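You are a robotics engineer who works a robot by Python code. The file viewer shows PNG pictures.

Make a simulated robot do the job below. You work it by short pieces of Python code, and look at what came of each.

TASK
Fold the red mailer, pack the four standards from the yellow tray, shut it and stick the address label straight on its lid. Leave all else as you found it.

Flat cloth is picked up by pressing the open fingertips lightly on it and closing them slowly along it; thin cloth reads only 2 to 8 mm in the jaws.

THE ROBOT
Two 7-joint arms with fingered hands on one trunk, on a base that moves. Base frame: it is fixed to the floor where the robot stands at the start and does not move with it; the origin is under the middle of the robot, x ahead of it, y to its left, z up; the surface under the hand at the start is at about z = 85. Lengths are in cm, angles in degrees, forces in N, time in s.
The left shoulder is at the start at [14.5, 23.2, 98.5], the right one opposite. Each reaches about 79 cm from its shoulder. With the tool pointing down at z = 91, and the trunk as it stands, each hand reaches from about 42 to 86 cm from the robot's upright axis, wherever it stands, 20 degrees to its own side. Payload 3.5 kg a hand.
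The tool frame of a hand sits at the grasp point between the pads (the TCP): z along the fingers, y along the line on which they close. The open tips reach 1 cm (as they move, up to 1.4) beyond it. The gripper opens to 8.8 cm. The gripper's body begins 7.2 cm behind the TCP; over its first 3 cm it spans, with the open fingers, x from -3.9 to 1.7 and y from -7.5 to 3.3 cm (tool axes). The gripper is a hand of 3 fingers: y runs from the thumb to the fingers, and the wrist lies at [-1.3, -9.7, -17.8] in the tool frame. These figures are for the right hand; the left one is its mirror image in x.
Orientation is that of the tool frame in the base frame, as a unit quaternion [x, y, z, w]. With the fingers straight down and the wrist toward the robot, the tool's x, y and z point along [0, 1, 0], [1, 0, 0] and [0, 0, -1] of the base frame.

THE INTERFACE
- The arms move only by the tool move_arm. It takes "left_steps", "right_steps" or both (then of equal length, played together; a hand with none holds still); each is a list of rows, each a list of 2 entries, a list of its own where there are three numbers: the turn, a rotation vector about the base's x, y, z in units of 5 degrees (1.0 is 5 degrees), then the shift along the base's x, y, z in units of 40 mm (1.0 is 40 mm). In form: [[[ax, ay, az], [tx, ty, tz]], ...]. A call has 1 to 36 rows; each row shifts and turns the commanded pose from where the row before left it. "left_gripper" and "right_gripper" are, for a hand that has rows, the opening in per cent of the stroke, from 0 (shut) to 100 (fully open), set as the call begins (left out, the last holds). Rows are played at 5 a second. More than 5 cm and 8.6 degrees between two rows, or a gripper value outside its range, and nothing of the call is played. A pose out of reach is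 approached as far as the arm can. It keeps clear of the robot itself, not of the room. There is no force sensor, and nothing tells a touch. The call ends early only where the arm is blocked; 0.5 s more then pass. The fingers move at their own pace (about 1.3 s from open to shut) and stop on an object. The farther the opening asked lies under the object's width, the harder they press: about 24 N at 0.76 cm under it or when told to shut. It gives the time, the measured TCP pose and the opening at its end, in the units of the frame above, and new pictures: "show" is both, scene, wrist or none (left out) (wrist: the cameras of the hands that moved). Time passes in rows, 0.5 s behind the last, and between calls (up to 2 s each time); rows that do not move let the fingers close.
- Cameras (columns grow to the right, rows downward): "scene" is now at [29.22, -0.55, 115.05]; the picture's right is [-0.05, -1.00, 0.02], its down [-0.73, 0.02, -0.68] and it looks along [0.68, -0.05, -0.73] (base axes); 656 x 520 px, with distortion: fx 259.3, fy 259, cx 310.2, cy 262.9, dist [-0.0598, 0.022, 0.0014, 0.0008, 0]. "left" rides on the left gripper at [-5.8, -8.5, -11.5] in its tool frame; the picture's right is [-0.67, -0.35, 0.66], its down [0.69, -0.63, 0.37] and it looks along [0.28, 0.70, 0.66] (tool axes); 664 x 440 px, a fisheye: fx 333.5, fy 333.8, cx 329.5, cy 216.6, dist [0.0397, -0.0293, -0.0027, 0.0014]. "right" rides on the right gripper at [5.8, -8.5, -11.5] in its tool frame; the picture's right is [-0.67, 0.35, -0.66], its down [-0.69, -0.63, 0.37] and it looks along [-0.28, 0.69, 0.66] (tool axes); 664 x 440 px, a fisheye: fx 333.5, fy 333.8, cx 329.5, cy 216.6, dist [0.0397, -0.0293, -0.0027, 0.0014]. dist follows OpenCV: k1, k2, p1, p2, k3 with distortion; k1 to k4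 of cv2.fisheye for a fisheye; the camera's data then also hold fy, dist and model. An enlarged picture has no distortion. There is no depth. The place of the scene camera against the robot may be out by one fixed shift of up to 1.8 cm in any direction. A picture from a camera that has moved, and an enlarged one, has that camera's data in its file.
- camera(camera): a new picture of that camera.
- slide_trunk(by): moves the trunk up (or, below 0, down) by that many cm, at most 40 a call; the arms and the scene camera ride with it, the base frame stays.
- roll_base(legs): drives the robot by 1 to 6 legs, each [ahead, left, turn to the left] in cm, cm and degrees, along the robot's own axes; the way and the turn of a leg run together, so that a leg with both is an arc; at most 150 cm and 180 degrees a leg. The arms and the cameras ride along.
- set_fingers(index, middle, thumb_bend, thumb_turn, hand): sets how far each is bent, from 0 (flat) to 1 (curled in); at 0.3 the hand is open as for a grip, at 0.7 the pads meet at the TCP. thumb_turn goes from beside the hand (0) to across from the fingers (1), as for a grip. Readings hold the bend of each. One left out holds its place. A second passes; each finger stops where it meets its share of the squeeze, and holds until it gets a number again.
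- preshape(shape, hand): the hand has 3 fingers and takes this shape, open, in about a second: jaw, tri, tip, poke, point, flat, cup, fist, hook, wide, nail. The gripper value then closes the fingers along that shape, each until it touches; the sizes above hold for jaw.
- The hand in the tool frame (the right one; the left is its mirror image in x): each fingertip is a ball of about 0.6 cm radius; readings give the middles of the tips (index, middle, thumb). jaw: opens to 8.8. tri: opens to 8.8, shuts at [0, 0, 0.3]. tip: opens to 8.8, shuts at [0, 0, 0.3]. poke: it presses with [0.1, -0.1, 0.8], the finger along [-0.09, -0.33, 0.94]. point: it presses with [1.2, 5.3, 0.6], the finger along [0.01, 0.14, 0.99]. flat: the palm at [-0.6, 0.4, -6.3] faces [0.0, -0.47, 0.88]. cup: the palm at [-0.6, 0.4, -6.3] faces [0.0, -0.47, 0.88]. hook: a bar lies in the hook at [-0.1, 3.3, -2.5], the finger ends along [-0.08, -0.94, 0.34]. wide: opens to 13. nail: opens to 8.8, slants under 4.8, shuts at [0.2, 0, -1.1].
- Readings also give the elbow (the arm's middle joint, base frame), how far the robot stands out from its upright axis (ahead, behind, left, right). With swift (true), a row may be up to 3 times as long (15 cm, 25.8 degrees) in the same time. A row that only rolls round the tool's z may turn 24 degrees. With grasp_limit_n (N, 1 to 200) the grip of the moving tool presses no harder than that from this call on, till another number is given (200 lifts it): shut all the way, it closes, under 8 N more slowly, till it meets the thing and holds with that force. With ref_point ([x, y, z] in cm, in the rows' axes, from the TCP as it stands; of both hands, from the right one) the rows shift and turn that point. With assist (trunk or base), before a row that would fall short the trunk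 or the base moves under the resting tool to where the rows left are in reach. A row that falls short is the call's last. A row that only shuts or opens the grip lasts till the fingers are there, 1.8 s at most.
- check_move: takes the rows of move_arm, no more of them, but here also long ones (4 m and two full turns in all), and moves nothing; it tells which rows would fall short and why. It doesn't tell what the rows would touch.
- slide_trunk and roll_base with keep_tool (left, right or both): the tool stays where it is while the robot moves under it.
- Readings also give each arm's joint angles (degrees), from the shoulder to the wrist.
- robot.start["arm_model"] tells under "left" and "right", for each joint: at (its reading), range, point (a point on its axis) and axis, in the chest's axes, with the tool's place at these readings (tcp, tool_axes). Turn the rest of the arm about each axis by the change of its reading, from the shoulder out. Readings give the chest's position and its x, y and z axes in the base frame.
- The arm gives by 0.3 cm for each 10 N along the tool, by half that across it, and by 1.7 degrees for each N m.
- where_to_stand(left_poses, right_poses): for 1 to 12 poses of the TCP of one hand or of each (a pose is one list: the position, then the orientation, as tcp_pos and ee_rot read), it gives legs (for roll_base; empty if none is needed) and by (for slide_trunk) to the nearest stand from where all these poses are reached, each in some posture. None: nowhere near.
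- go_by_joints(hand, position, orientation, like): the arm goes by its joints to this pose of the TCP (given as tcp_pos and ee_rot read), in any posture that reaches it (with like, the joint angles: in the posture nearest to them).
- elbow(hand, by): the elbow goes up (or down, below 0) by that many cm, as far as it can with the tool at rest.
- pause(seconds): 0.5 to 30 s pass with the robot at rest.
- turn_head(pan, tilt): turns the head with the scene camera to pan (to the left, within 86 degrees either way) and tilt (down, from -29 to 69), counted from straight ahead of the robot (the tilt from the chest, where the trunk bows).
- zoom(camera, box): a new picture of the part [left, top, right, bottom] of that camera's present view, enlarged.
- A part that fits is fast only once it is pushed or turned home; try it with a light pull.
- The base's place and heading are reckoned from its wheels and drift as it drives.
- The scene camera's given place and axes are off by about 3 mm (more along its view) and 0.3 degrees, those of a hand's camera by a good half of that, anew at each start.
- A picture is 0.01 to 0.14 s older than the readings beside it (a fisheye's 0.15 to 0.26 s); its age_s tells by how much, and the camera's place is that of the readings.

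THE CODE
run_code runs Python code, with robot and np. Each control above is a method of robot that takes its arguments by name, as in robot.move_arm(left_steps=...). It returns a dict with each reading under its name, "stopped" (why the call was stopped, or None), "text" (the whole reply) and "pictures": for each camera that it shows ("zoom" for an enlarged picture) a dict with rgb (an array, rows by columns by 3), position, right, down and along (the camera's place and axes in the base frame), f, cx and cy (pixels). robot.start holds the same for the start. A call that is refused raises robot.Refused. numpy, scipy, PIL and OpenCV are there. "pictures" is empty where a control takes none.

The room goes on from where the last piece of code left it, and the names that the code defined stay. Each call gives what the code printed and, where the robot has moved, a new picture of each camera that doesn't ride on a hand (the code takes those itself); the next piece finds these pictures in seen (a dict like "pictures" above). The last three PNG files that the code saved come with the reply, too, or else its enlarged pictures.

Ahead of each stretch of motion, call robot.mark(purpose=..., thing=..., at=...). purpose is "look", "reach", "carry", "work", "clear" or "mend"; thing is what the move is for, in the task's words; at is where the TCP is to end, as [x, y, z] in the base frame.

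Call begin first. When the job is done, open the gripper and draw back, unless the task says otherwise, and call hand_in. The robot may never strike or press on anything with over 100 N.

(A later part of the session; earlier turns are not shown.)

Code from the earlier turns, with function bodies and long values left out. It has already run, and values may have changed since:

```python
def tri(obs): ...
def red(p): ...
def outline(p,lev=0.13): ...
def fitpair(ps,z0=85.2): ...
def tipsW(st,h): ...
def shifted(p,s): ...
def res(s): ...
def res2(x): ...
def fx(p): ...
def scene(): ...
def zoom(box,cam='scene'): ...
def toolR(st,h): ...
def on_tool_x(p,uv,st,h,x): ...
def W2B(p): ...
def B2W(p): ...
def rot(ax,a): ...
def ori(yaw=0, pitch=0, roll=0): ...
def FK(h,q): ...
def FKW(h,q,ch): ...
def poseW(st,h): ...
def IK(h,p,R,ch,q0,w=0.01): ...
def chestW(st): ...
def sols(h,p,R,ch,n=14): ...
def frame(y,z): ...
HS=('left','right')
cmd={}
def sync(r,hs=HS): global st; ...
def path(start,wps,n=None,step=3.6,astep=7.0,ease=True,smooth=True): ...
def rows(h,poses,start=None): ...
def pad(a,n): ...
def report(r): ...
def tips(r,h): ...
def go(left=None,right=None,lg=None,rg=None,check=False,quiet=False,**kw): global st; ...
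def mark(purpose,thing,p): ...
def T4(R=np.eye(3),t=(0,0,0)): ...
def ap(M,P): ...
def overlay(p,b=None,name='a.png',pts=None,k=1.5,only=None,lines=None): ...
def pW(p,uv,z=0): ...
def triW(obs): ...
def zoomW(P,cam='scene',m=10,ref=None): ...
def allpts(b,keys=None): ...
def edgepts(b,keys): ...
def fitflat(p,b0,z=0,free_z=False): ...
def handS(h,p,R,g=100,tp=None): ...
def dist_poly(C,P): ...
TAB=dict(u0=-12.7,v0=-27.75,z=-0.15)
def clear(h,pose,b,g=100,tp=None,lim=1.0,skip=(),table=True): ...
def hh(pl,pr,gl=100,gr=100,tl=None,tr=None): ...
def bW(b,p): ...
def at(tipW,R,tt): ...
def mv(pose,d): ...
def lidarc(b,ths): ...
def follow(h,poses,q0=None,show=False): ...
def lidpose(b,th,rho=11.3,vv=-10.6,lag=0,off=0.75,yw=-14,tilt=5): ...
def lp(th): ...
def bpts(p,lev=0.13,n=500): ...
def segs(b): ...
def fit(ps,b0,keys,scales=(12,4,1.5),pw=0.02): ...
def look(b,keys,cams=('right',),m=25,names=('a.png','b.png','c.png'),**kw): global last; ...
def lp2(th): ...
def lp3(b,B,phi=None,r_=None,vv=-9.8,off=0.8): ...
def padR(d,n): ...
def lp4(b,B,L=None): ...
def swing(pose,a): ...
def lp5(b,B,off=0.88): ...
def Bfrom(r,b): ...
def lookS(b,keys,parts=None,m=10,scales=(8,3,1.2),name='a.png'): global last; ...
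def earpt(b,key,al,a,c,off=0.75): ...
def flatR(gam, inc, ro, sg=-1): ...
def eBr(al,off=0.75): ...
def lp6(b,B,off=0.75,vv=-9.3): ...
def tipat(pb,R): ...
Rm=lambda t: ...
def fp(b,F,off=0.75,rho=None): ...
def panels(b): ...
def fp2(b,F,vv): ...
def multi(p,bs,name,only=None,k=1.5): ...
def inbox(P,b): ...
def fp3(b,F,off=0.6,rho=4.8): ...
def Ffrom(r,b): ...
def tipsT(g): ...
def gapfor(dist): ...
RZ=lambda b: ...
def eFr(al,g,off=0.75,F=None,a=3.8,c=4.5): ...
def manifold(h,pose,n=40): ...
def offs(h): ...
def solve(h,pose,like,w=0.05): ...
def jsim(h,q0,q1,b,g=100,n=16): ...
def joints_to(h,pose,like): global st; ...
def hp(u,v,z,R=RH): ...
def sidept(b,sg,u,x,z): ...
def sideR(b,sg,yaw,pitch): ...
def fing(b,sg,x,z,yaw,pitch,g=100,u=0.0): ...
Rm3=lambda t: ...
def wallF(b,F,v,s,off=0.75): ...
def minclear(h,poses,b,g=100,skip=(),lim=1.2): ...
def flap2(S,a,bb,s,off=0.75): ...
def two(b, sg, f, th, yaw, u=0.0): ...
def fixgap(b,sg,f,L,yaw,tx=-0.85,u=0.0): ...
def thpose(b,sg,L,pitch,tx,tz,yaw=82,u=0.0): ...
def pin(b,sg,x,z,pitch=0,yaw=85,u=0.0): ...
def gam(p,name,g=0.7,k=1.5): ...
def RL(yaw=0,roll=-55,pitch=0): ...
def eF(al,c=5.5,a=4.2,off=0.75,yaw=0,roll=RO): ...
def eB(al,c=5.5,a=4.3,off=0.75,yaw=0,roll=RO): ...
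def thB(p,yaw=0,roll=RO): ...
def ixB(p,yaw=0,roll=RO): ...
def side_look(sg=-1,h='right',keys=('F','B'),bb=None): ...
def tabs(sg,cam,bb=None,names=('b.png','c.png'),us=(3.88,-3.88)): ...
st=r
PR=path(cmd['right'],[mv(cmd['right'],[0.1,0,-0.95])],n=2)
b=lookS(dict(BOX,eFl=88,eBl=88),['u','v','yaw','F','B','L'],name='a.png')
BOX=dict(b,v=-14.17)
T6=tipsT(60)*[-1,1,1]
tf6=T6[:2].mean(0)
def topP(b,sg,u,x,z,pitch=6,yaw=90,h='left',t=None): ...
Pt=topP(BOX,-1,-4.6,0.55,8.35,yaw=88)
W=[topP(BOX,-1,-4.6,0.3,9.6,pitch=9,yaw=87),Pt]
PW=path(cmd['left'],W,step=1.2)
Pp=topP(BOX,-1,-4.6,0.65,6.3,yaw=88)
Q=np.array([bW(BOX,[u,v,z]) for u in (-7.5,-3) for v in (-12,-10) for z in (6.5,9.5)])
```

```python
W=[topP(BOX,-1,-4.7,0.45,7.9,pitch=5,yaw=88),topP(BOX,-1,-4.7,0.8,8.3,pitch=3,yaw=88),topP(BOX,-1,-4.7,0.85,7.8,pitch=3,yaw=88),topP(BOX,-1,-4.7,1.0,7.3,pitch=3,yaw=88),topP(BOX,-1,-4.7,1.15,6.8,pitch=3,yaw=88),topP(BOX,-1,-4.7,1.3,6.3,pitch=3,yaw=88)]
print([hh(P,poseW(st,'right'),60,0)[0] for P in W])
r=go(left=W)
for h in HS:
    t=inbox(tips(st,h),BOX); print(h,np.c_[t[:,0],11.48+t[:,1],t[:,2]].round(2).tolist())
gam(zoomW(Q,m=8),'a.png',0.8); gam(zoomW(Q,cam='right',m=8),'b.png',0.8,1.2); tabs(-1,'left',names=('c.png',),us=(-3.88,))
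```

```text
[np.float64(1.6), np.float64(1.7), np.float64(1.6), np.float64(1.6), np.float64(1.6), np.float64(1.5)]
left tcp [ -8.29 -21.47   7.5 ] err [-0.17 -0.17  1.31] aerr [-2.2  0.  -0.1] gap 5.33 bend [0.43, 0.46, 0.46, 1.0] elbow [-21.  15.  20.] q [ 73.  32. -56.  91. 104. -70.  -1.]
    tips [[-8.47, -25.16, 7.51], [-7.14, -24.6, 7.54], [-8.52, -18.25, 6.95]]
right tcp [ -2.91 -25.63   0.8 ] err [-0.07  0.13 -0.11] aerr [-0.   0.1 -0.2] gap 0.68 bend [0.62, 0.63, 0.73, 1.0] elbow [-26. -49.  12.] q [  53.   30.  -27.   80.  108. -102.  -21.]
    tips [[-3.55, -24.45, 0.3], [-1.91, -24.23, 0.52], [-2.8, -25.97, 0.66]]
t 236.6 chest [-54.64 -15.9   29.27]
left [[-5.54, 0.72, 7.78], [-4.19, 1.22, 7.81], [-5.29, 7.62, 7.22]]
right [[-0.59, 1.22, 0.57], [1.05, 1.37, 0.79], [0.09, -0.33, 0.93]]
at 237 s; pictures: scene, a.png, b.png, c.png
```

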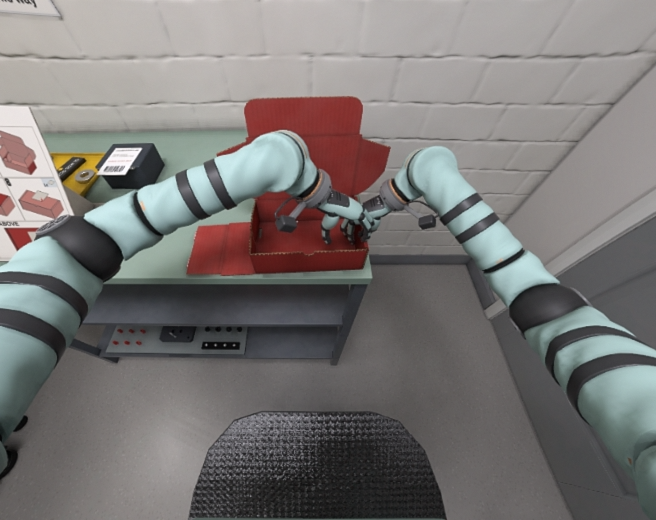

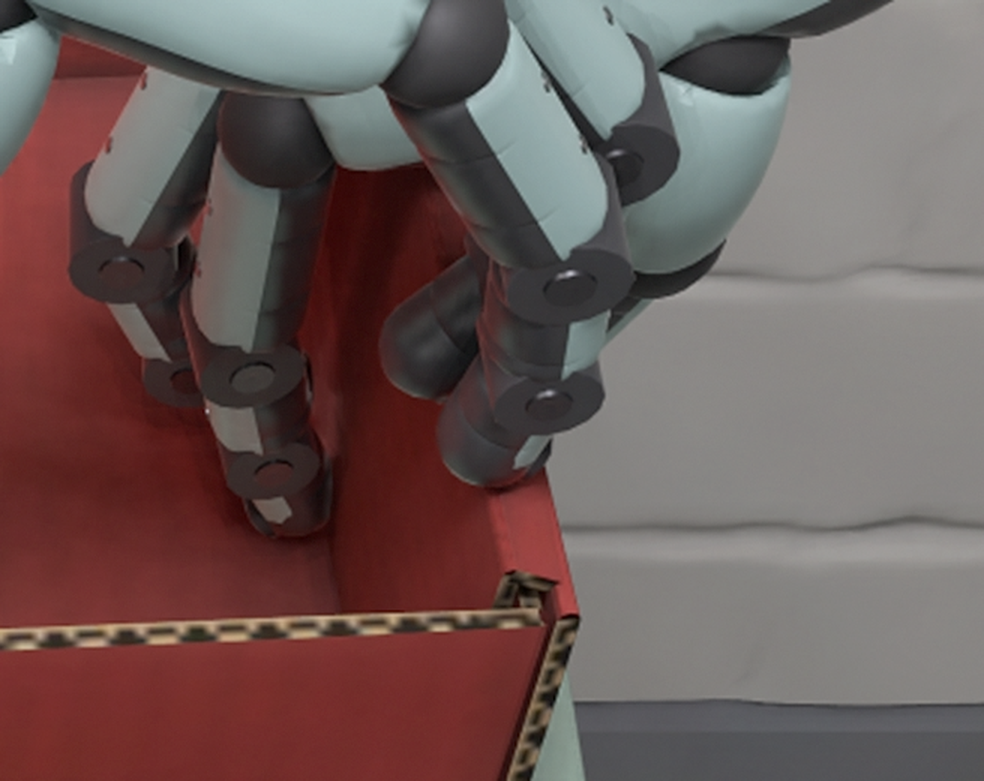

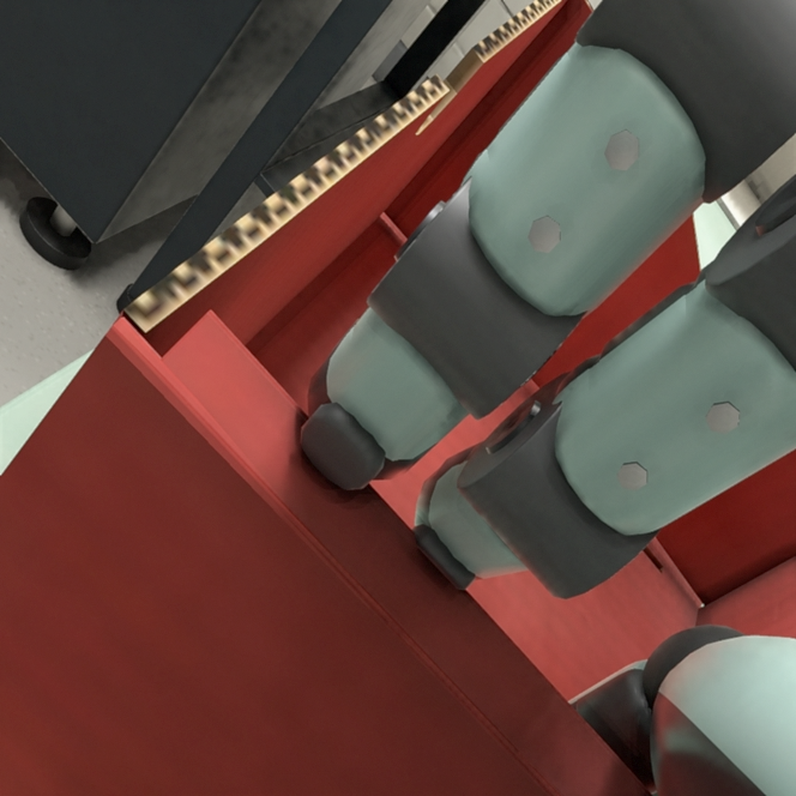

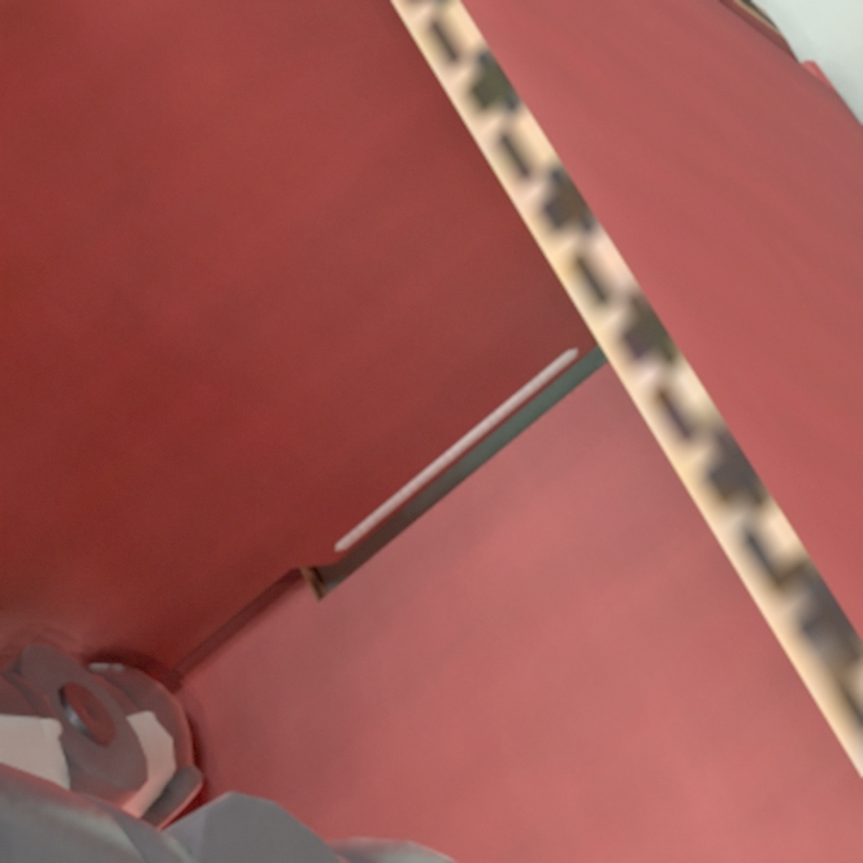

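```python
Zo=zoomW(np.array([bW(BOX,[-2.6+du,-v,z]) for du in (-0.8,0.8) for v in (10.4,11.3) for z in (0,0.8)]),cam='left',m=3); gam(Zo,'c.png',0.55,1.5)
cp=inbox(B2W(Zo['position']),BOX); print('cam in box',cp, np.asarray(Zo['rgb']).shape, Zo['f'])
Zs=zoomW(np.array([bW(BOX,[3.88+du,v,0.15]) for du in (-2,2) for v in (10.2,11.6)]),m=4); gam(Zs,'a.png',0.7,1.5)
Zr=zoomW(np.array([bW(BOX,[-3.88+du,v,0.15]) for du in (-2,2) for v in (10.2,11.6)]),cam='right',m=4); gam(Zr,'b.png',0.7,1.2)
```

```text
cam in box [-11.28   2.1   18.58] (664, 664, 3) 2477.0
at 237 s; pictures: c.png, a.png, b.png
```

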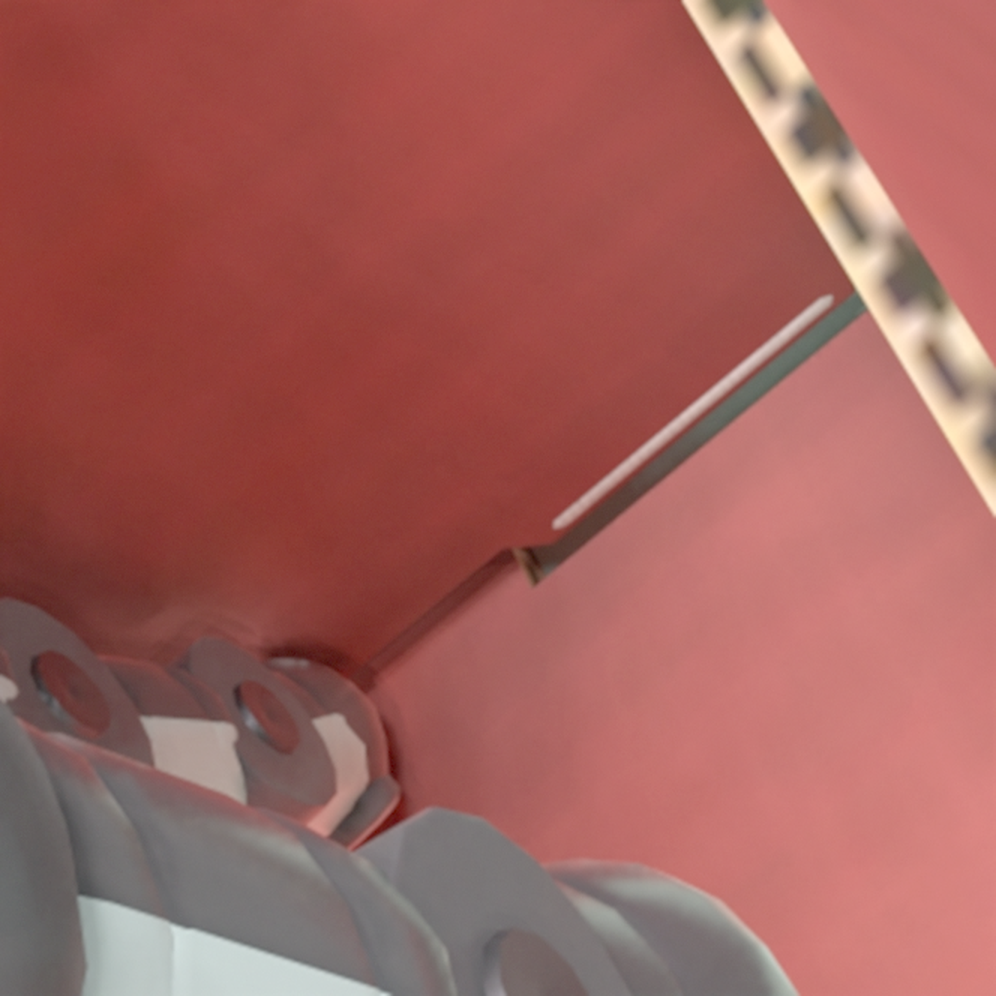

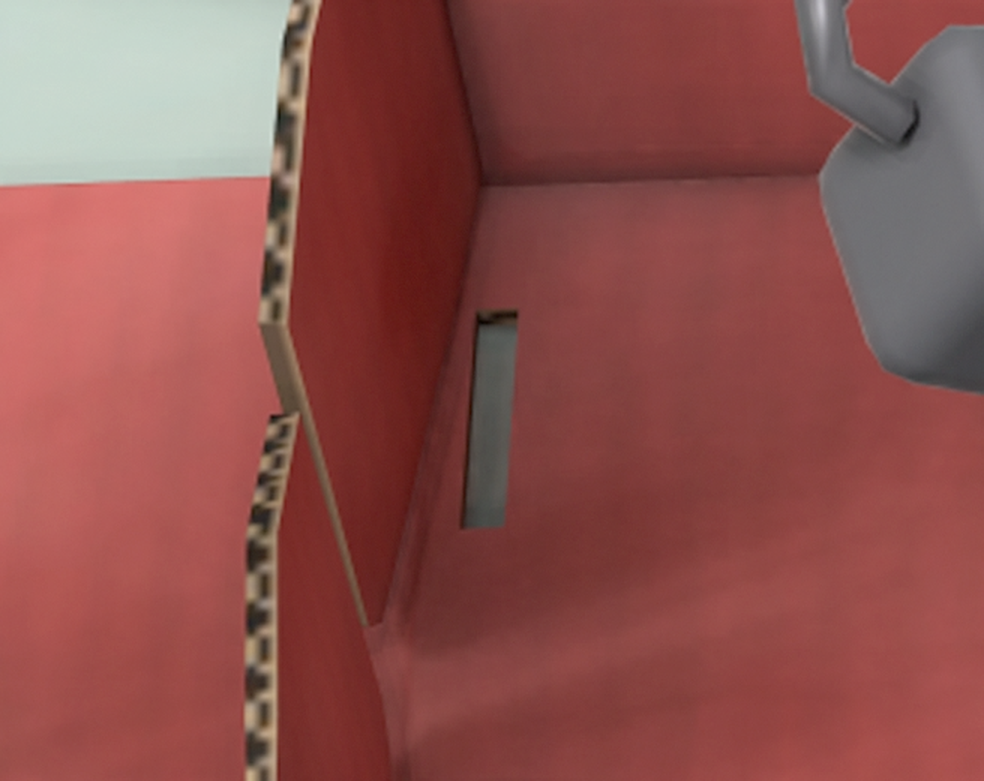

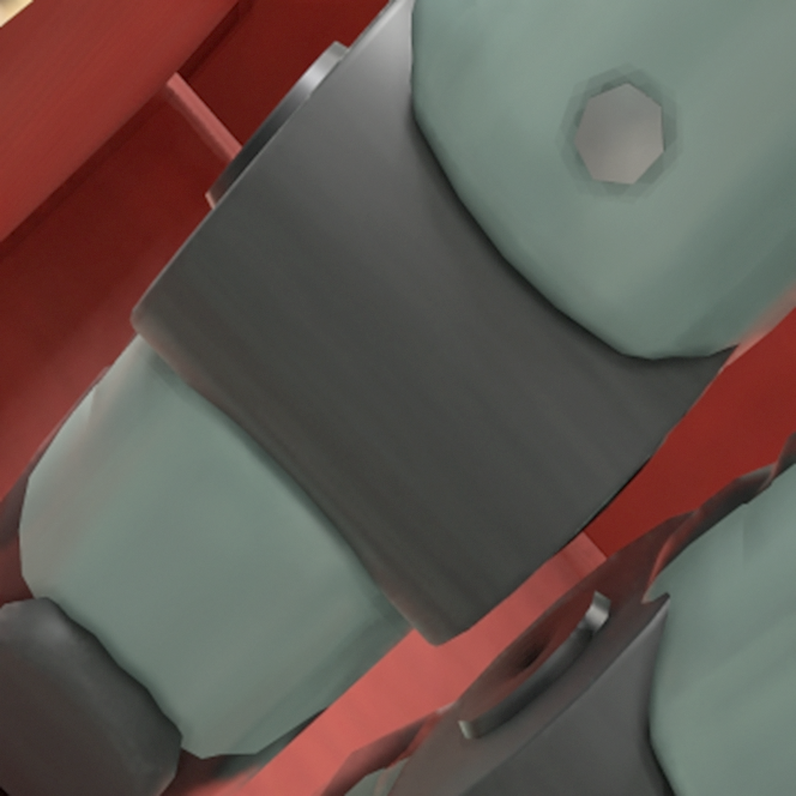

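```python
r=robot.set_fingers(index=0.595,middle=0.60,hand='right'); st=r; report(r)
for h in HS:
    t=inbox(tips(st,h),BOX); print(h,np.c_[t[:,0],11.48+t[:,1],t[:,2]].round(2).tolist())
gam(zoomW(Q,m=8),'a.png',0.8)
Zo=zoomW(np.array([bW(BOX,[-2.6+du,-v,z]) for du in (-0.8,0.8) for v in (10.4,11.3) for z in (0,0.8)]),cam='left',m=3); gam(Zo,'c.png',0.55,1.5)
```

```text
left tcp [ -8.17 -21.6    7.51] err [-0.05 -0.3   1.32] aerr [-2.   0.1  0.1] gap 5.43 bend [0.45, 0.46, 0.46, 1.0] elbow [-21.  15.  20.] q [ 73.  32. -56.  91. 104. -70.  -1.]
    tips [[-8.37, -24.92, 7.46], [-7.01, -24.73, 7.55], [-8.41, -18.38, 6.97]]
right tcp [ -2.84 -25.7    0.88] err [-0.01  0.06 -0.03] aerr [-0.   0.1 -0.1] gap 0.72 bend [0.59, 0.61, 0.71, 1.0] elbow [-26. -49.  13.] q [  53.   30.  -27.   80.  108. -102.  -21.]
    tips [[-3.46, -24.04, 0.41], [-1.88, -24.04, 0.52], [-2.64, -26.23, 0.72]]
t 238.6 chest [-54.75 -15.95  29.28]
left [[-5.43, 0.95, 7.73], [-4.06, 1.09, 7.82], [-5.19, 7.49, 7.24]]
right [[-0.49, 1.62, 0.68], [1.09, 1.55, 0.79], [0.24, -0.6, 0.99]]
at 239 s; pictures: scene, a.png, c.png
```

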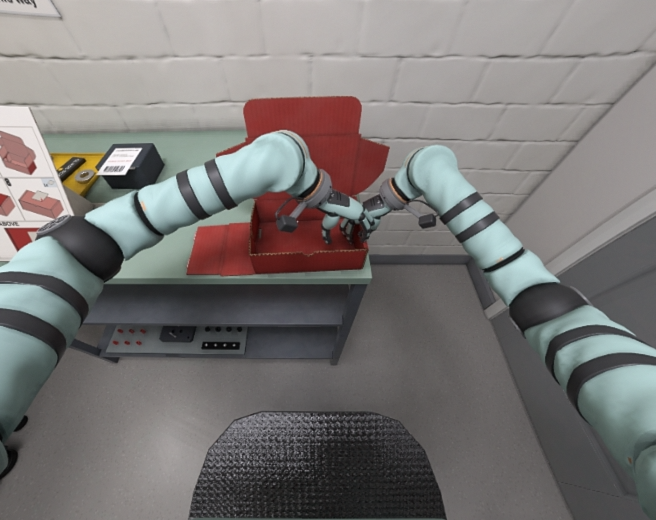

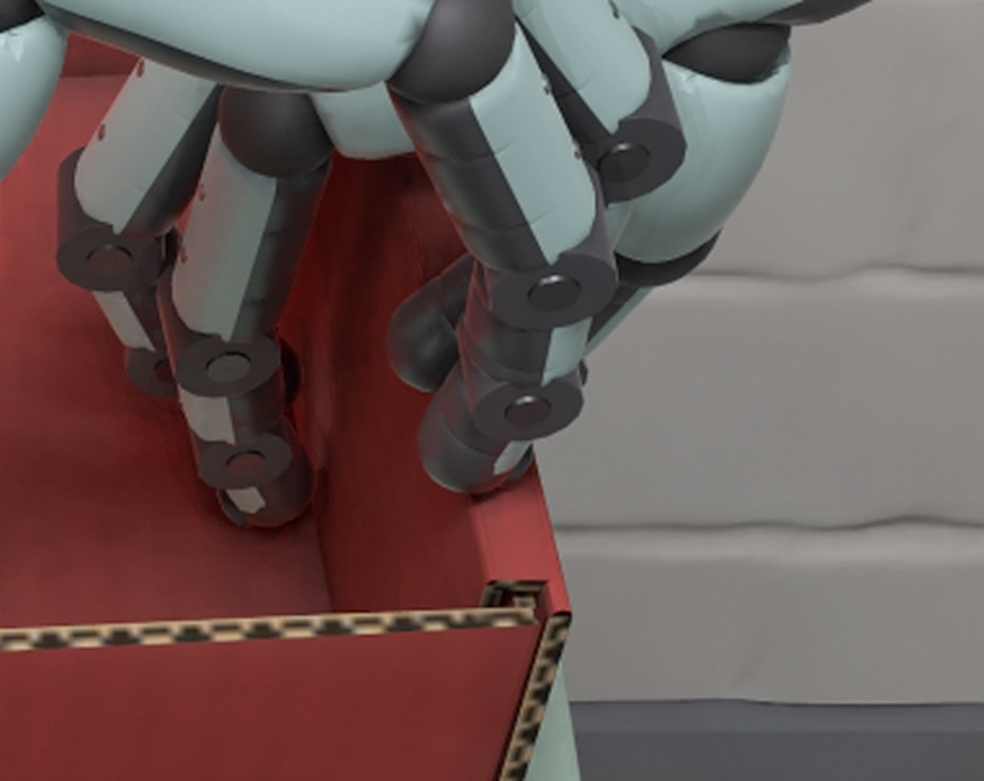

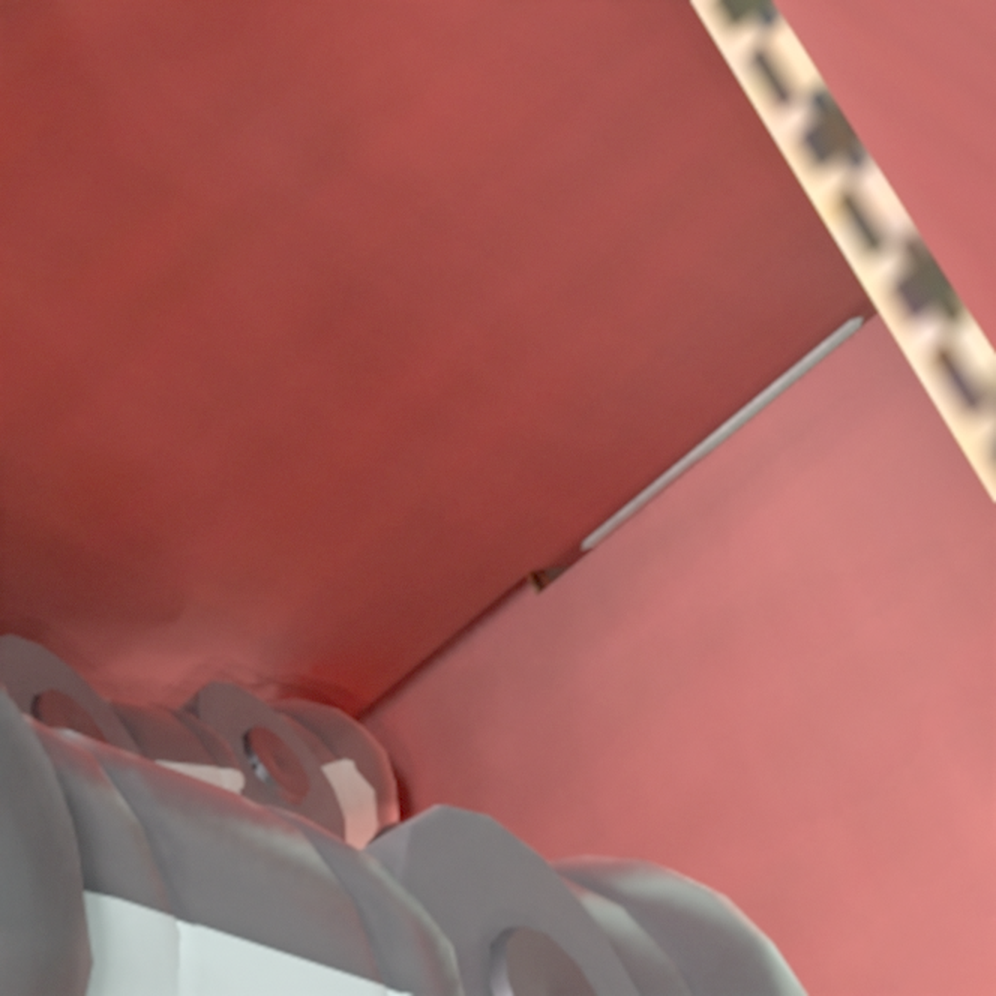

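```python
def handS(h,p,R,g=100,tp=None):
    tp=tipsT(g) if tp is None else np.array(tp,float)*([-1,1,1] if h=='left' else [1,1,1]); S=[]
    def cap(nm,a,b,ra,rb,n=8):
        for t in np.linspace(0,1,n): S.append((nm,np.array(a)*(1-t)+np.array(b)*t,ra*(1-t)+rb*t))
    for nm,m,t in (('idx',(0.7,2.6,-6.6),tp[0]),('mid',(-1.3,2.6,-6.7),tp[1])):
        m=np.array(m); d=t-m; L=np.linalg.norm(d); nrm=np.array([0,d[2],-d[1]])/L
        k=m+d*.54+nrm*1.15; k2=m+d*.82+nrm*0.8; cap(nm,m,k,.8,.75,6); cap(nm,k,k2,.75,.68,4); cap(nm,k2,t,.68,.6,4); S[-1]=(nm+'tip',)+S[-1][1:]
    b=np.array([0.2,-1.3,-7.6]); k=b+(tp[2]-b)*.47+[0,-.2-.8*(1-abs(tp[2][1])/5),0]
    cap('th',b,k,1.3,1.0,5); cap('th',k,tp[2],.85,.62,7); S[-1]=('thtip',)+S[-1][1:]
    for x in (-1.3,0.6): cap('palm',(x,2.2,-7.4),(x,-3.8,-10.2),1.1,1.4,6)
    c=np.array([-1.3,-4.9,-11.4])
    for a in np.radians(np.arange(0,360,30)): S.append(('flange',c+2.7*(np.cos(a)*np.array([1,0,0])+np.sin(a)*np.array([0,.8,-.6])),1.0))
    S.append(('wrist',np.array([-1.3,-7.4,-14.8]),3.4)); S.append(('wrist',np.array([-1.3,-9.7,-17.8]),4.6)); S.append(('cam',np.array([6.1,-9.4,-12.4]),2.3)); S.append(('cam',np.array([3.5,-7.5,-12]),1.0))
    Cc=np.array([s[1] for s in S])*([-1,1,1] if h=='left' else [1,1,1])
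    return [s[0] for s in S], np.array(p)+Cc@R.T, np.array([s[2] for s in S])
BOX=dict(BOX,ar=90,br=90,Sr=90,eFr=90,eBr=90,eFl=86,eBl=86)
def moved(b,piv,dy,d=(0,0)):
    c=np.array(piv)+rot('z',dy)@(np.array([b['u'],b['v'],0])-[piv[0],piv[1],0])*1; c=np.array([piv[0],piv[1],0])+rot('z',dy)@(np.array([b['u']-piv[0],b['v']-piv[1],0]))
    return dict(b,u=c[0]+d[0],v=c[1]+d[1],yaw=b['yaw']+dy)
piv=cmd['right'][0]; B2=moved(BOX,piv,5.5,(-0.5,0)); print({k:round(B2[k],2) for k in ('u','v','yaw')}, panels(B2)['bl'].round(1), panels(B2)['base'].round(1),TAB)
def flapS(h,P,b,g,key='Sl'):
    k=key[1]
    for S in np.arange(95,-1,-1.):
        d=[x for n,x in clear(h,P,dict(b,**{key:S,'a'+k:S*0.08,'b'+k:S*0.08}),g,lim=0.03,table=False).items() if n.endswith('/b'+k) or n.endswith('/S'+k)]
        if d: return S,[n for n,x in clear(h,P,dict(b,**{key:S,'a'+k:S*0.08,'b'+k:S*0.08}),g,lim=0.03,table=False).items()]
    return None
LIFT=[(-6.0,-12.2,-4.2,42,62),(-6.0,-12.2,-1.5,42,62),(-5.7,-12.0,1.0,43,62),(-4.6,-11.6,3.0,46,62),(-3.8,-10.6,5.2,51,61),(-2.8,-8.9,7.5,59,60),(-1.5,-6.3,9.4,68,60),(-0.5,-3.5,10.6,77,61),(0,-1.0,11.1,81,62)]
liftL=[fing(B2,1,x,z,y,p,68,u) for u,x,z,y,p in LIFT]
for P,w in zip(liftL,LIFT):
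    print(w,flapS('left',P,B2,68),{k:v for k,v in clear('left',P,B2,68,lim=1.5).items() if 'table' in k})
for q,e in follow('left',path(cmd['left'],[liftL[0]],step=4)+liftL)[-12:]: print(q.round(),round(e,2),FKW('left',q,chestW(st))[2][3].round(),FKW('left',q,chestW(st))[2][5].round())
```

```text
{'u': np.float64(-5.01), 'v': np.float64(-14.28), 'yaw': 7.97} [[-14.8   3.8  -0.3]
 [-15.4  10.6  -0.3]
 [ -1.8  12.5  -0.3]
 [ -0.6   5.8  -0.3]] [[-10.7 -26.7  -0.3]
 [  3.9 -24.6  -0.3]
 [  0.7  -1.9  -0.3]
 [-13.9  -3.9  -0.3]] {'u0': -12.55, 'v0': -27.7, 'z': -0.42}
(-6.0, -12.2, -4.2, 42, 62) None {'mid/table': 1.3, 'midtip/table': 1.49}
(-6.0, -12.2, -1.5, 42, 62) (np.float64(4.0), ['mid/bl']) {'mid/table': 0.88, 'midtip/table': 0.66}
(-5.7, -12.0, 1.0, 43, 62) (np.float64(14.0), ['mid/bl']) {'mid/table': 1.31, 'midtip/table': 0.88}
(-4.6, -11.6, 3.0, 46, 62) (np.float64(23.0), ['idx/bl']) {}
(-3.8, -10.6, 5.2, 51, 61) (np.float64(32.0), ['idx/bl']) {'thtip/table': 1.47}
(-2.8, -8.9, 7.5, 59, 60) (np.float64(43.0), ['idx/bl']) {'th/table': 1.43, 'thtip/table': 0.9}
(-1.5, -6.3, 9.4, 68, 60) (np.float64(57.0), ['idx/bl', 'idxtip/bl']) {}
(-0.5, -3.5, 10.6, 77, 61) (np.float64(72.0), ['idxtip/bl']) {}
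(0, -1.0, 11.1, 81, 62) (np.float64(84.0), ['idxtip/bl']) {}
[ 11.  65. -53. 106.  44.  42. -23.] 0.0 [-47.  34.  14.] [-30.  19.  -3.]
[  8.  63. -53. 101.  39.  53. -23.] 0.0 [-49.  34.  13.] [-32.  21.  -6.]
[  7.  62. -52.  98.  36.  58. -23.] 0.0 [-49.  34.  13.] [-32.  22.  -8.]
[  7.  62. -52.  98.  36.  58. -23.] 0.0 [-49.  34.  13.] [-32.  22.  -8.]
[  5.  66. -50. 104.  40.  55. -24.] 0.0 [-49.  35.  14.] [-32.  22.  -5.]
[  5.  69. -49. 108.  43.  53. -24.] 0.0 [-49.  35.  16.] [-32.  22.  -2.]
[  9.  72. -49. 109.  43.  51. -19.] 0.0 [-48.  36.  18.] [-30.  22.  -0.]
[ 14.  76. -51. 110.  42.  49. -12.] 0.0 [-46.  37.  20.] [-28.  23.   2.]
[ 24.  79. -55. 109.  34.  48.   1.] 0.0 [-44.  37.  22.] [-24.  24.   5.]
[ 35.  78. -62. 104.  24.  50.  14.] 0.0 [-40.  36.  22.] [-20.  23.   7.]
[ 46.  73. -67.  97.  13.  57.  24.] 0.0 [-36.  34.  22.] [-15.  22.   8.]
[ 50.  69. -69.  93.  10.  58.  27.] 0.0 [-34.  33.  21.] [-13.  20.   8.]
at 239 s; pictures: none, as the robot has not moved
```

```python
WL=[]
for ps,s in ((45,3.9),(60,4.1),(75,4.3),(90,4.4),(105,4.4)):
    f=flap2(89.5,ps/2,ps/2,s); P,g,pitch=fixgap(B2,1,f,7.25,82,u=-0.1); WL.append(P)
WL+=[thpose(B2,1,5.9,28,-0.9,3.0),thpose(B2,1,5.1,17,-0.87,3.1),pin(B2,1,1.0,3.4,8,86),pin(B2,1,0.4,3.0,0,88)]
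PP=path(liftL[-1],WL,step=1.5,astep=5)
for q,e in follow('left',PP,q0=[50,69,-69,93,10,58,27]): print(q.round(),round(e,2),FKW('left',q,chestW(st))[2][3].round())
print()
for like in ([65,42,-58,89,105,-65,-26],[20,50,-20,100,160,-70,-100],[0,30,0,100,150,-80,-100]):
  for P in (liftL[0],liftL[-1],WL[-1]):
    q,e=solve('left',P,like); print(q.round(),round(e,2),FKW('left',q,chestW(st))[2][3].round())
  print()
```

```text
[ 50.  67. -69.  93.  10.  57.  27.] 0.0 [-34.  32.  21.]
[ 51.  65. -69.  93.  11.  56.  27.] 0.0 [-33.  31.  20.]
[ 52.  64. -70.  92.  11.  55.  28.] 0.0 [-33.  31.  20.]
[ 55.  66. -72.  95.  11.  49.  32.] 0.0 [-32.  31.  22.]
[ 58.  67. -75.  97.  10.  44.  36.] 0.0 [-32.  31.  23.]
[ 62.  68. -78.  99.   9.  39.  41.] 0.0 [-31.  31.  25.]
[ 67.  69. -82. 100.   8.  35.  46.] 0.0 [-31.  31.  26.]
[ 72.  69. -87. 101.   7.  31.  51.] 0.0 [-30.  31.  27.]
[ 73.  68. -89. 100.   6.  29.  52.] 0.0 [-29.  30.  28.]
[ 79.  68. -95. 101.   4.  26.  58.] 0.0 [-28.  30.  30.]
[  86.   67. -102.  102.    2.   24.   63.] 0.0 [-28.  29.  32.]
[  93.   66. -109.  102.    1.   21.   69.] 0.0 [-27.  27.  34.]
[  99.   63. -116.  102.    0.   20.   73.] 0.0 [-26.  26.  36.]
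[ 104.   60. -122.  100.   -2.   22.   76.] 0.0 [-25.  24.  37.]
[ 109.   57. -127.   99.   -4.   24.   79.] 0.0 [-24.  22.  39.]
[ 113.   53. -132.   98.   -5.   25.   82.] 0.0 [-23.  20.  40.]
[ 115.   51. -134.   97.   -6.   25.   83.] 0.0 [-23.  19.  41.]

[  8.  63. -54.  98.  38.  59. -24.] 0.02 [-49.  34.  13.]
[ 21.  32.  -4.  92. 147. -73. -61.] 0.01 [-41.  23.   4.]
[ 63.  56. -57.  98. 114. -67. -16.] 0.0 [-27.  27.  22.]

[ -13.   26.   -3.   96.  162.  -47. -114.] 0.0 [-59.  21.   3.]
[ 23.  44. -17.  92. 162. -62. -76.] 0.0 [-40.  28.   8.]
[ 56.  51. -46.  97. 111. -77. -13.] 0.02 [-28.  26.  18.]

[ -12.   16.    7.   96.  147.  -55. -100.] 0.0 [-59.  16.   1.]
[ 21.  38. -10.  92. 154. -67. -68.] 0.0 [-41.  25.   6.]
[ 47.  40. -28.  97. 106. -95.  -8.] 0.01 [-29.  23.  13.]
at 239 s; pictures: none, as the robot has not moved
```

```python
Pup=topP(BOX,-1,-5.0,1.5,10.0,pitch=3,yaw=88)
q0,e=solve('left',Pup,st['left_joint angles'])
for hov,like in ((fing(B2,1,-12.2,-3.5,42,62,68,-9.0),[-12,16,7,96,147,-55,-100]),(fing(B2,1,-12.2,-3.5,48,60,68,-7.0),[-12,12,12,96,143,-58,-95])):
    q1,e=solve('left',hov,like); print(q1.round(),e)
    jsim('left',q0,q1,B2,60,n=12); print()
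    for q,e in follow('left',liftL+WL,q0=q1): print(q.round(),round(e,2),FKW('left',q,chestW(st))[2][3].round())
```

```text
[ -18.   15.    7.  102.  147.  -56. -100.] 0.0007277244188310293
0.0 [ -8. -21.  10.] midtip/ar 2.43 hh 1.9 wrist [ -8. -10.  27.] minu -15.0
0.09 [-11. -22.   8.] thtip/F 0.84 hh 4.1 wrist [-8. -9. 24.] minu -16.0
0.18 [-12. -22.   8.] th/F -0.57 hh 5.6 wrist [-9. -7. 21.] minu -16.0
0.27 [-13. -21.   7.] th/F -0.01 hh 6.6 wrist [-9. -4. 17.] minu -17.0
0.36 [-13. -20.   6.] th/F 0.1 hh 7.1 wrist [-10.  -2.  14.] minu -18.0
0.45 [-13. -18.   6.] flange/F -0.45 hh 7.1 wrist [-12.   1.  10.] minu -19.0
0.55 [-13. -16.   4.] flange/eFl -0.87 hh 7.7 wrist [-14.   4.   7.] minu -21.0
0.64 [-13. -12.   3.] wrist/bl -1.27 hh 8.9 wrist [-17.   8.   3.] minu -22.0
0.73 [-13.  -8.   1.] flange/bl -1.04 hh 12.1 wrist [-20.  11.  -0.] minu -25.0
0.82 [-14.  -3.  -2.] idx/eFl -0.6 hh 17.0 wrist [-24.  15.  -3.] minu -28.0
0.91 [-16.   3.  -4.] mid/Sl -0.71 hh 22.9 wrist [-30.  18.  -5.] minu -31.0
1.0 [-19.   9.  -7.] mid/bl 2.72 hh 29.8 wrist [-35.  21.  -7.] minu -35.0

[ -12.   16.    7.   96.  147.  -55. -100.] 0.0 [-59.  16.   1.]
[-14.  18.   6. 103. 145. -51. -97.] 0.0 [-60.  17.   1.]
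[-14.  21.   6. 107. 143. -47. -94.] 0.0 [-60.  19.   2.]
[-11.  25.   5. 108. 143. -46. -90.] 0.0 [-59.  21.   2.]
[ -8.  31.   3. 109. 143. -45. -84.] 0.0 [-56.  24.   3.]
[ -2.  37.   1. 108. 145. -48. -78.] 0.0 [-53.  26.   5.]
[  7.  41.  -3. 103. 149. -55. -73.] 0.0 [-48.  27.   6.]
[ 17.  41.  -8.  95. 154. -64. -70.] 0.0 [-43.  27.   6.]
[ 22.  39. -11.  92. 155. -66. -69.] 0.0 [-41.  26.   6.]
[ 24.  35. -13.  91. 152. -64. -70.] 0.0 [-39.  24.   6.]
[ 27.  41. -18.  95. 143. -58. -63.] 0.0 [-38.  26.   8.]
[ 31.  46. -24.  98. 135. -53. -54.] 0.0 [-37.  27.  10.]
[ 35.  49. -28.  99. 129. -52. -48.] 0.0 [-35.  28.  12.]
[ 35.  49. -29.  99. 128. -52. -48.] 0.0 [-35.  28.  12.]
[ 40.  53. -35. 100. 120. -52. -38.] 0.0 [-34.  29.  14.]
[ 48.  55. -42. 101. 112. -56. -24.] 0.0 [-31.  29.  17.]
[ 55.  54. -47.  99. 113. -65. -20.] 0.0 [-29.  28.  19.]
[ 60.  54. -52.  97. 112. -71. -15.] 0.0 [-28.  27.  20.]
[-12.  17.   9.  98. 143. -61. -91.] 0.0007538307857198378
0.0 [ -8. -21.  10.] midtip/ar 2.43 hh 1.9 wrist [ -8. -10.  27.] minu -15.0
0.09 [-10. -21.   9.] thtip/F 1.44 hh 3.5 wrist [-8. -9. 24.] minu -15.0
0.18 [-11. -21.   8.] thtip/F 0.11 hh 4.7 wrist [-8. -6. 21.] minu -16.0
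0.27 [-12. -21.   7.] thtip/F -0.4 hh 5.3 wrist [-8. -4. 18.] minu -16.0
0.36 [-12. -19.   7.] thtip/F -0.49 hh 5.6 wrist [-9. -1. 15.] minu -17.0
0.45 [-12. -17.   6.] thtip/F -0.25 hh 5.6 wrist [-10.   2.  12.] minu -17.0
0.55 [-11. -15.   4.] flange/eFl -0.14 hh 6.5 wrist [-12.   5.   8.] minu -19.0
0.64 [-11. -11.   3.] th/eFl -1.26 hh 8.2 wrist [-14.   9.   5.] minu -20.0
0.73 [-11.  -7.   1.] wrist/bl -1.63 hh 11.8 wrist [-18.  13.   1.] minu -23.0
0.82 [-12.  -2.  -2.] th/Sl -0.61 hh 16.8 wrist [-22.  16.  -2.] minu -25.0
0.91 [-14.   4.  -4.] idx/Sl -0.69 hh 22.5 wrist [-26.  20.  -4.] minu -29.0
1.0 [-17.   9.  -7.] mid/bl 1.07 hh 29.2 wrist [-32.  23.  -6.] minu -33.0

[-12.  12.  11.  96. 142. -59. -96.] 0.0 [-59.  15.   0.]
[-13.  14.  10. 103. 140. -55. -92.] 0.0 [-60.  16.   1.]
[-14.  16.   9. 107. 138. -51. -88.] 0.0 [-60.  17.   1.]
[-11.  20.   9. 108. 137. -50. -84.] 0.0 [-58.  19.   1.]
[ -8.  26.   7. 109. 137. -50. -78.] 0.0 [-56.  22.   2.]
[ -2.  33.   4. 108. 139. -53. -72.] 0.0 [-53.  24.   3.]
[  7.  36.   1. 103. 144. -59. -67.] 0.0 [-48.  26.   4.]
[ 16.  36.  -4.  95. 149. -67. -65.] 0.0 [-43.  25.   5.]
[ 21.  35.  -7.  92. 150. -70. -64.] 0.0 [-41.  24.   5.]
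[ 24.  31.  -9.  91. 148. -68. -66.] 0.0 [-40.  22.   4.]
[ 26.  37. -14.  95. 139. -62. -58.] 0.0 [-38.  24.   6.]
[ 29.  42. -18.  98. 130. -59. -50.] 0.0 [-37.  26.   8.]
[ 32.  44. -22.  99. 124. -58. -44.] 0.0 [-36.  27.  10.]
[ 32.  44. -23.  99. 123. -58. -44.] 0.0 [-36.  27.  10.]
[ 37.  48. -28. 100. 117. -59. -34.] 0.0 [-34.  27.  12.]
[ 44.  50. -35. 101. 110. -63. -21.] 0.0 [-32.  28.  15.]
[ 50.  51. -40.  98. 111. -71. -17.] 0.0 [-30.  27.  17.]
[ 55.  50. -45.  97. 110. -78. -13.] 0.0 [-28.  26.  18.]
at 239 s; pictures: none, as the robot has not moved
```

```python
Pm=(np.array([-19.0,-10.0,11.0]),ori(-82,22))
P1=path(cmd['left'],[Pup,(np.array([-12.0,-18.0,12.0]),ori(-85,10)),Pm],step=3.0)
Qs=follow('left',P1); q0=Qs[-1][0]; print(len(P1),q0.round(),minclear('left',P1[1:],B2,68),minclear('left',P1[1:],BOX,68))
hov=fing(B2,1,-12.2,-3.8,42,62,68,-9.0)
q1,e=solve('left',hov,[-14,14,9,100,143,-58,-96]); print(q1.round(),e)
jsim('left',q0,q1,B2,68,n=12)
```

```text
8 [ 45.  60. -38. 130. 104. -54.  -4.] {} {}
[-17.  12.   9. 101. 144. -59. -97.] 0.00037388775794247153
0.0 [-19. -10.  11.] thtip/F 5.83 hh 15.5 wrist [-20.   6.  24.] minu -27.0
0.09 [-19. -10.  11.] thtip/F 5.22 hh 15.1 wrist [-20.   6.  22.] minu -26.0
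0.18 [-18. -11.  10.] thtip/F 4.5 hh 14.8 wrist [-19.   7.  20.] minu -26.0
0.27 [-17. -10.   9.] thtip/F 3.72 hh 14.5 wrist [-19.   8.  18.] minu -25.0
0.36 [-17. -10.   9.] th/F 2.93 hh 14.4 wrist [-19.  10.  15.] minu -25.0
0.45 [-16.  -8.   7.] thtip/F 2.1 hh 14.5 wrist [-19.  11.  12.] minu -25.0
0.55 [-15.  -7.   6.] thtip/F 1.32 hh 14.9 wrist [-20.  13.   9.] minu -26.0
0.64 [-15.  -4.   4.] midtip/F -0.18 hh 16.1 wrist [-22.  15.   6.] minu -26.0
0.73 [-15.  -2.   2.] idxtip/F 0.05 hh 18.3 wrist [-24.  17.   2.] minu -28.0
0.82 [-15.   2.  -1.] idxtip/Sl 1.85 hh 21.2 wrist [-27.  18.  -1.] minu -30.0
0.91 [-17.   5.  -4.] mid/bl -0.6 hh 25.1 wrist [-31.  20.  -4.] minu -32.0
1.0 [-19.   9.  -7.] mid/bl 2.69 hh 29.9 wrist [-35.  21.  -7.] minu -35.0
at 239 s; pictures: none, as the robot has not moved
```

```python
Pm=(np.array([-20.5,-9.0,10.5]),ori(-80,26))
P1=path(cmd['left'],[Pup,(np.array([-12.5,-18.0,12.0]),ori(-85,10)),Pm],step=3.0)
Qs=follow('left',P1); q0=Qs[-1][0]; print(len(P1),q0.round(),minclear('left',P1[1:],B2,68))
hov=fing(B2,1,-11.8,-2.8,45,61,68,-12.5)
q1,e=solve('left',hov,[-18,12,9,106,140,-58,-92]); print(q1.round(),e)
jsim('left',q0,q1,B2,68,n=12)
```

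```text
9 [ 37.  62. -34. 134. 101. -49.  -8.] {}
[-23.  12.  10. 106. 143. -62. -93.] 0.000785133130872793
0.0 [-20.  -9.  11.] thtip/F 6.96 hh 17.2 wrist [-23.   7.  22.] minu -29.0
0.09 [-20.  -9.  10.] thtip/F 6.47 hh 16.9 wrist [-22.   8.  21.] minu -28.0
0.18 [-20.  -9.   9.] thtip/F 5.96 hh 16.6 wrist [-22.   9.  19.] minu -28.0
0.27 [-19.  -9.   8.] th/F 5.44 hh 16.5 wrist [-22.  10.  16.] minu -28.0
0.36 [-19.  -8.   8.] midtip/F 4.65 hh 16.4 wrist [-22.  11.  14.] minu -28.0
0.45 [-18.  -7.   6.] midtip/F 3.51 hh 16.5 wrist [-22.  12.  11.] minu -28.0
0.55 [-18.  -5.   5.] midtip/F 2.35 hh 17.1 wrist [-23.  14.   9.] minu -29.0
0.64 [-18.  -3.   3.] midtip/F 1.64 hh 18.3 wrist [-25.  16.   6.] minu -30.0
0.73 [-18.  -1.   1.] midtip/F 2.31 hh 20.4 wrist [-27.  17.   3.] minu -31.0
0.82 [-19.   2.  -1.] midtip/Sl 2.44 hh 23.2 wrist [-30.  19.  -0.] minu -33.0
0.91 [-20.   5.  -3.] midtip/Sl 2.5 hh 26.5 wrist [-34.  20.  -3.] minu -35.0
1.0 [-22.   8.  -6.] mid/bl 5.05 hh 30.6 wrist [-38.  21.  -6.] minu -38.0
at 239 s; pictures: none, as the robot has not moved
```

```python
pr=(cmd['right'][0]+[0,0,0.15],cmd['right'][1])
pr2=(pr[0]+[-0.5,0,0],rot('z',5.5)@pr[1])
PR=[pr]*4+path(pr,[pr2],n=5)
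mark('work','red mailer',pr2[0])
r=go(left=P1,right=PR,lg=68,rg=0)
b=lookS(dict(B2),['u','v','yaw','F','B','L','eFl','eBl'],name='a.png')
BOX=dict(b)
tabs(-1,'left')
```

```text
left tcp [-20.55  -9.06  10.63] err [-0.05 -0.06  0.13] aerr [0.  0.1 0.1] gap 5.98 bend [0.43, 0.43, 0.42, 0.99] elbow [-36.  32.  18.] q [ 38.  62. -35. 134. 100. -48.  -6.]
    tips [[-20.39, -12.5, 11.92], [-18.99, -12.11, 11.89], [-21.1, -5.92, 8.72]]
right tcp [ -3.46 -25.67   0.92] err [-0.13  0.09 -0.14] aerr [-0.1  0.3 -0.1] gap 0.64 bend [0.64, 0.65, 0.71, 1.0] elbow [-26. -49.  13.] q [  54.   30.  -28.   79.  112. -105.  -24.]
    tips [[-4.07, -24.59, 0.53], [-2.68, -24.32, 0.77], [-3.34, -26.16, 0.82]]
t 241.5 chest [-54.57 -15.76  29.4 ]
fit {'u': -4.22, 'v': -14.2, 'yaw': 4.56, 'F': 77.5, 'B': 88.13, 'L': 0.29, 'eFl': 82.38, 'eBl': 84.41} med px 1.06
at 242 s; pictures: scene, a.png, b.png, c.png
```

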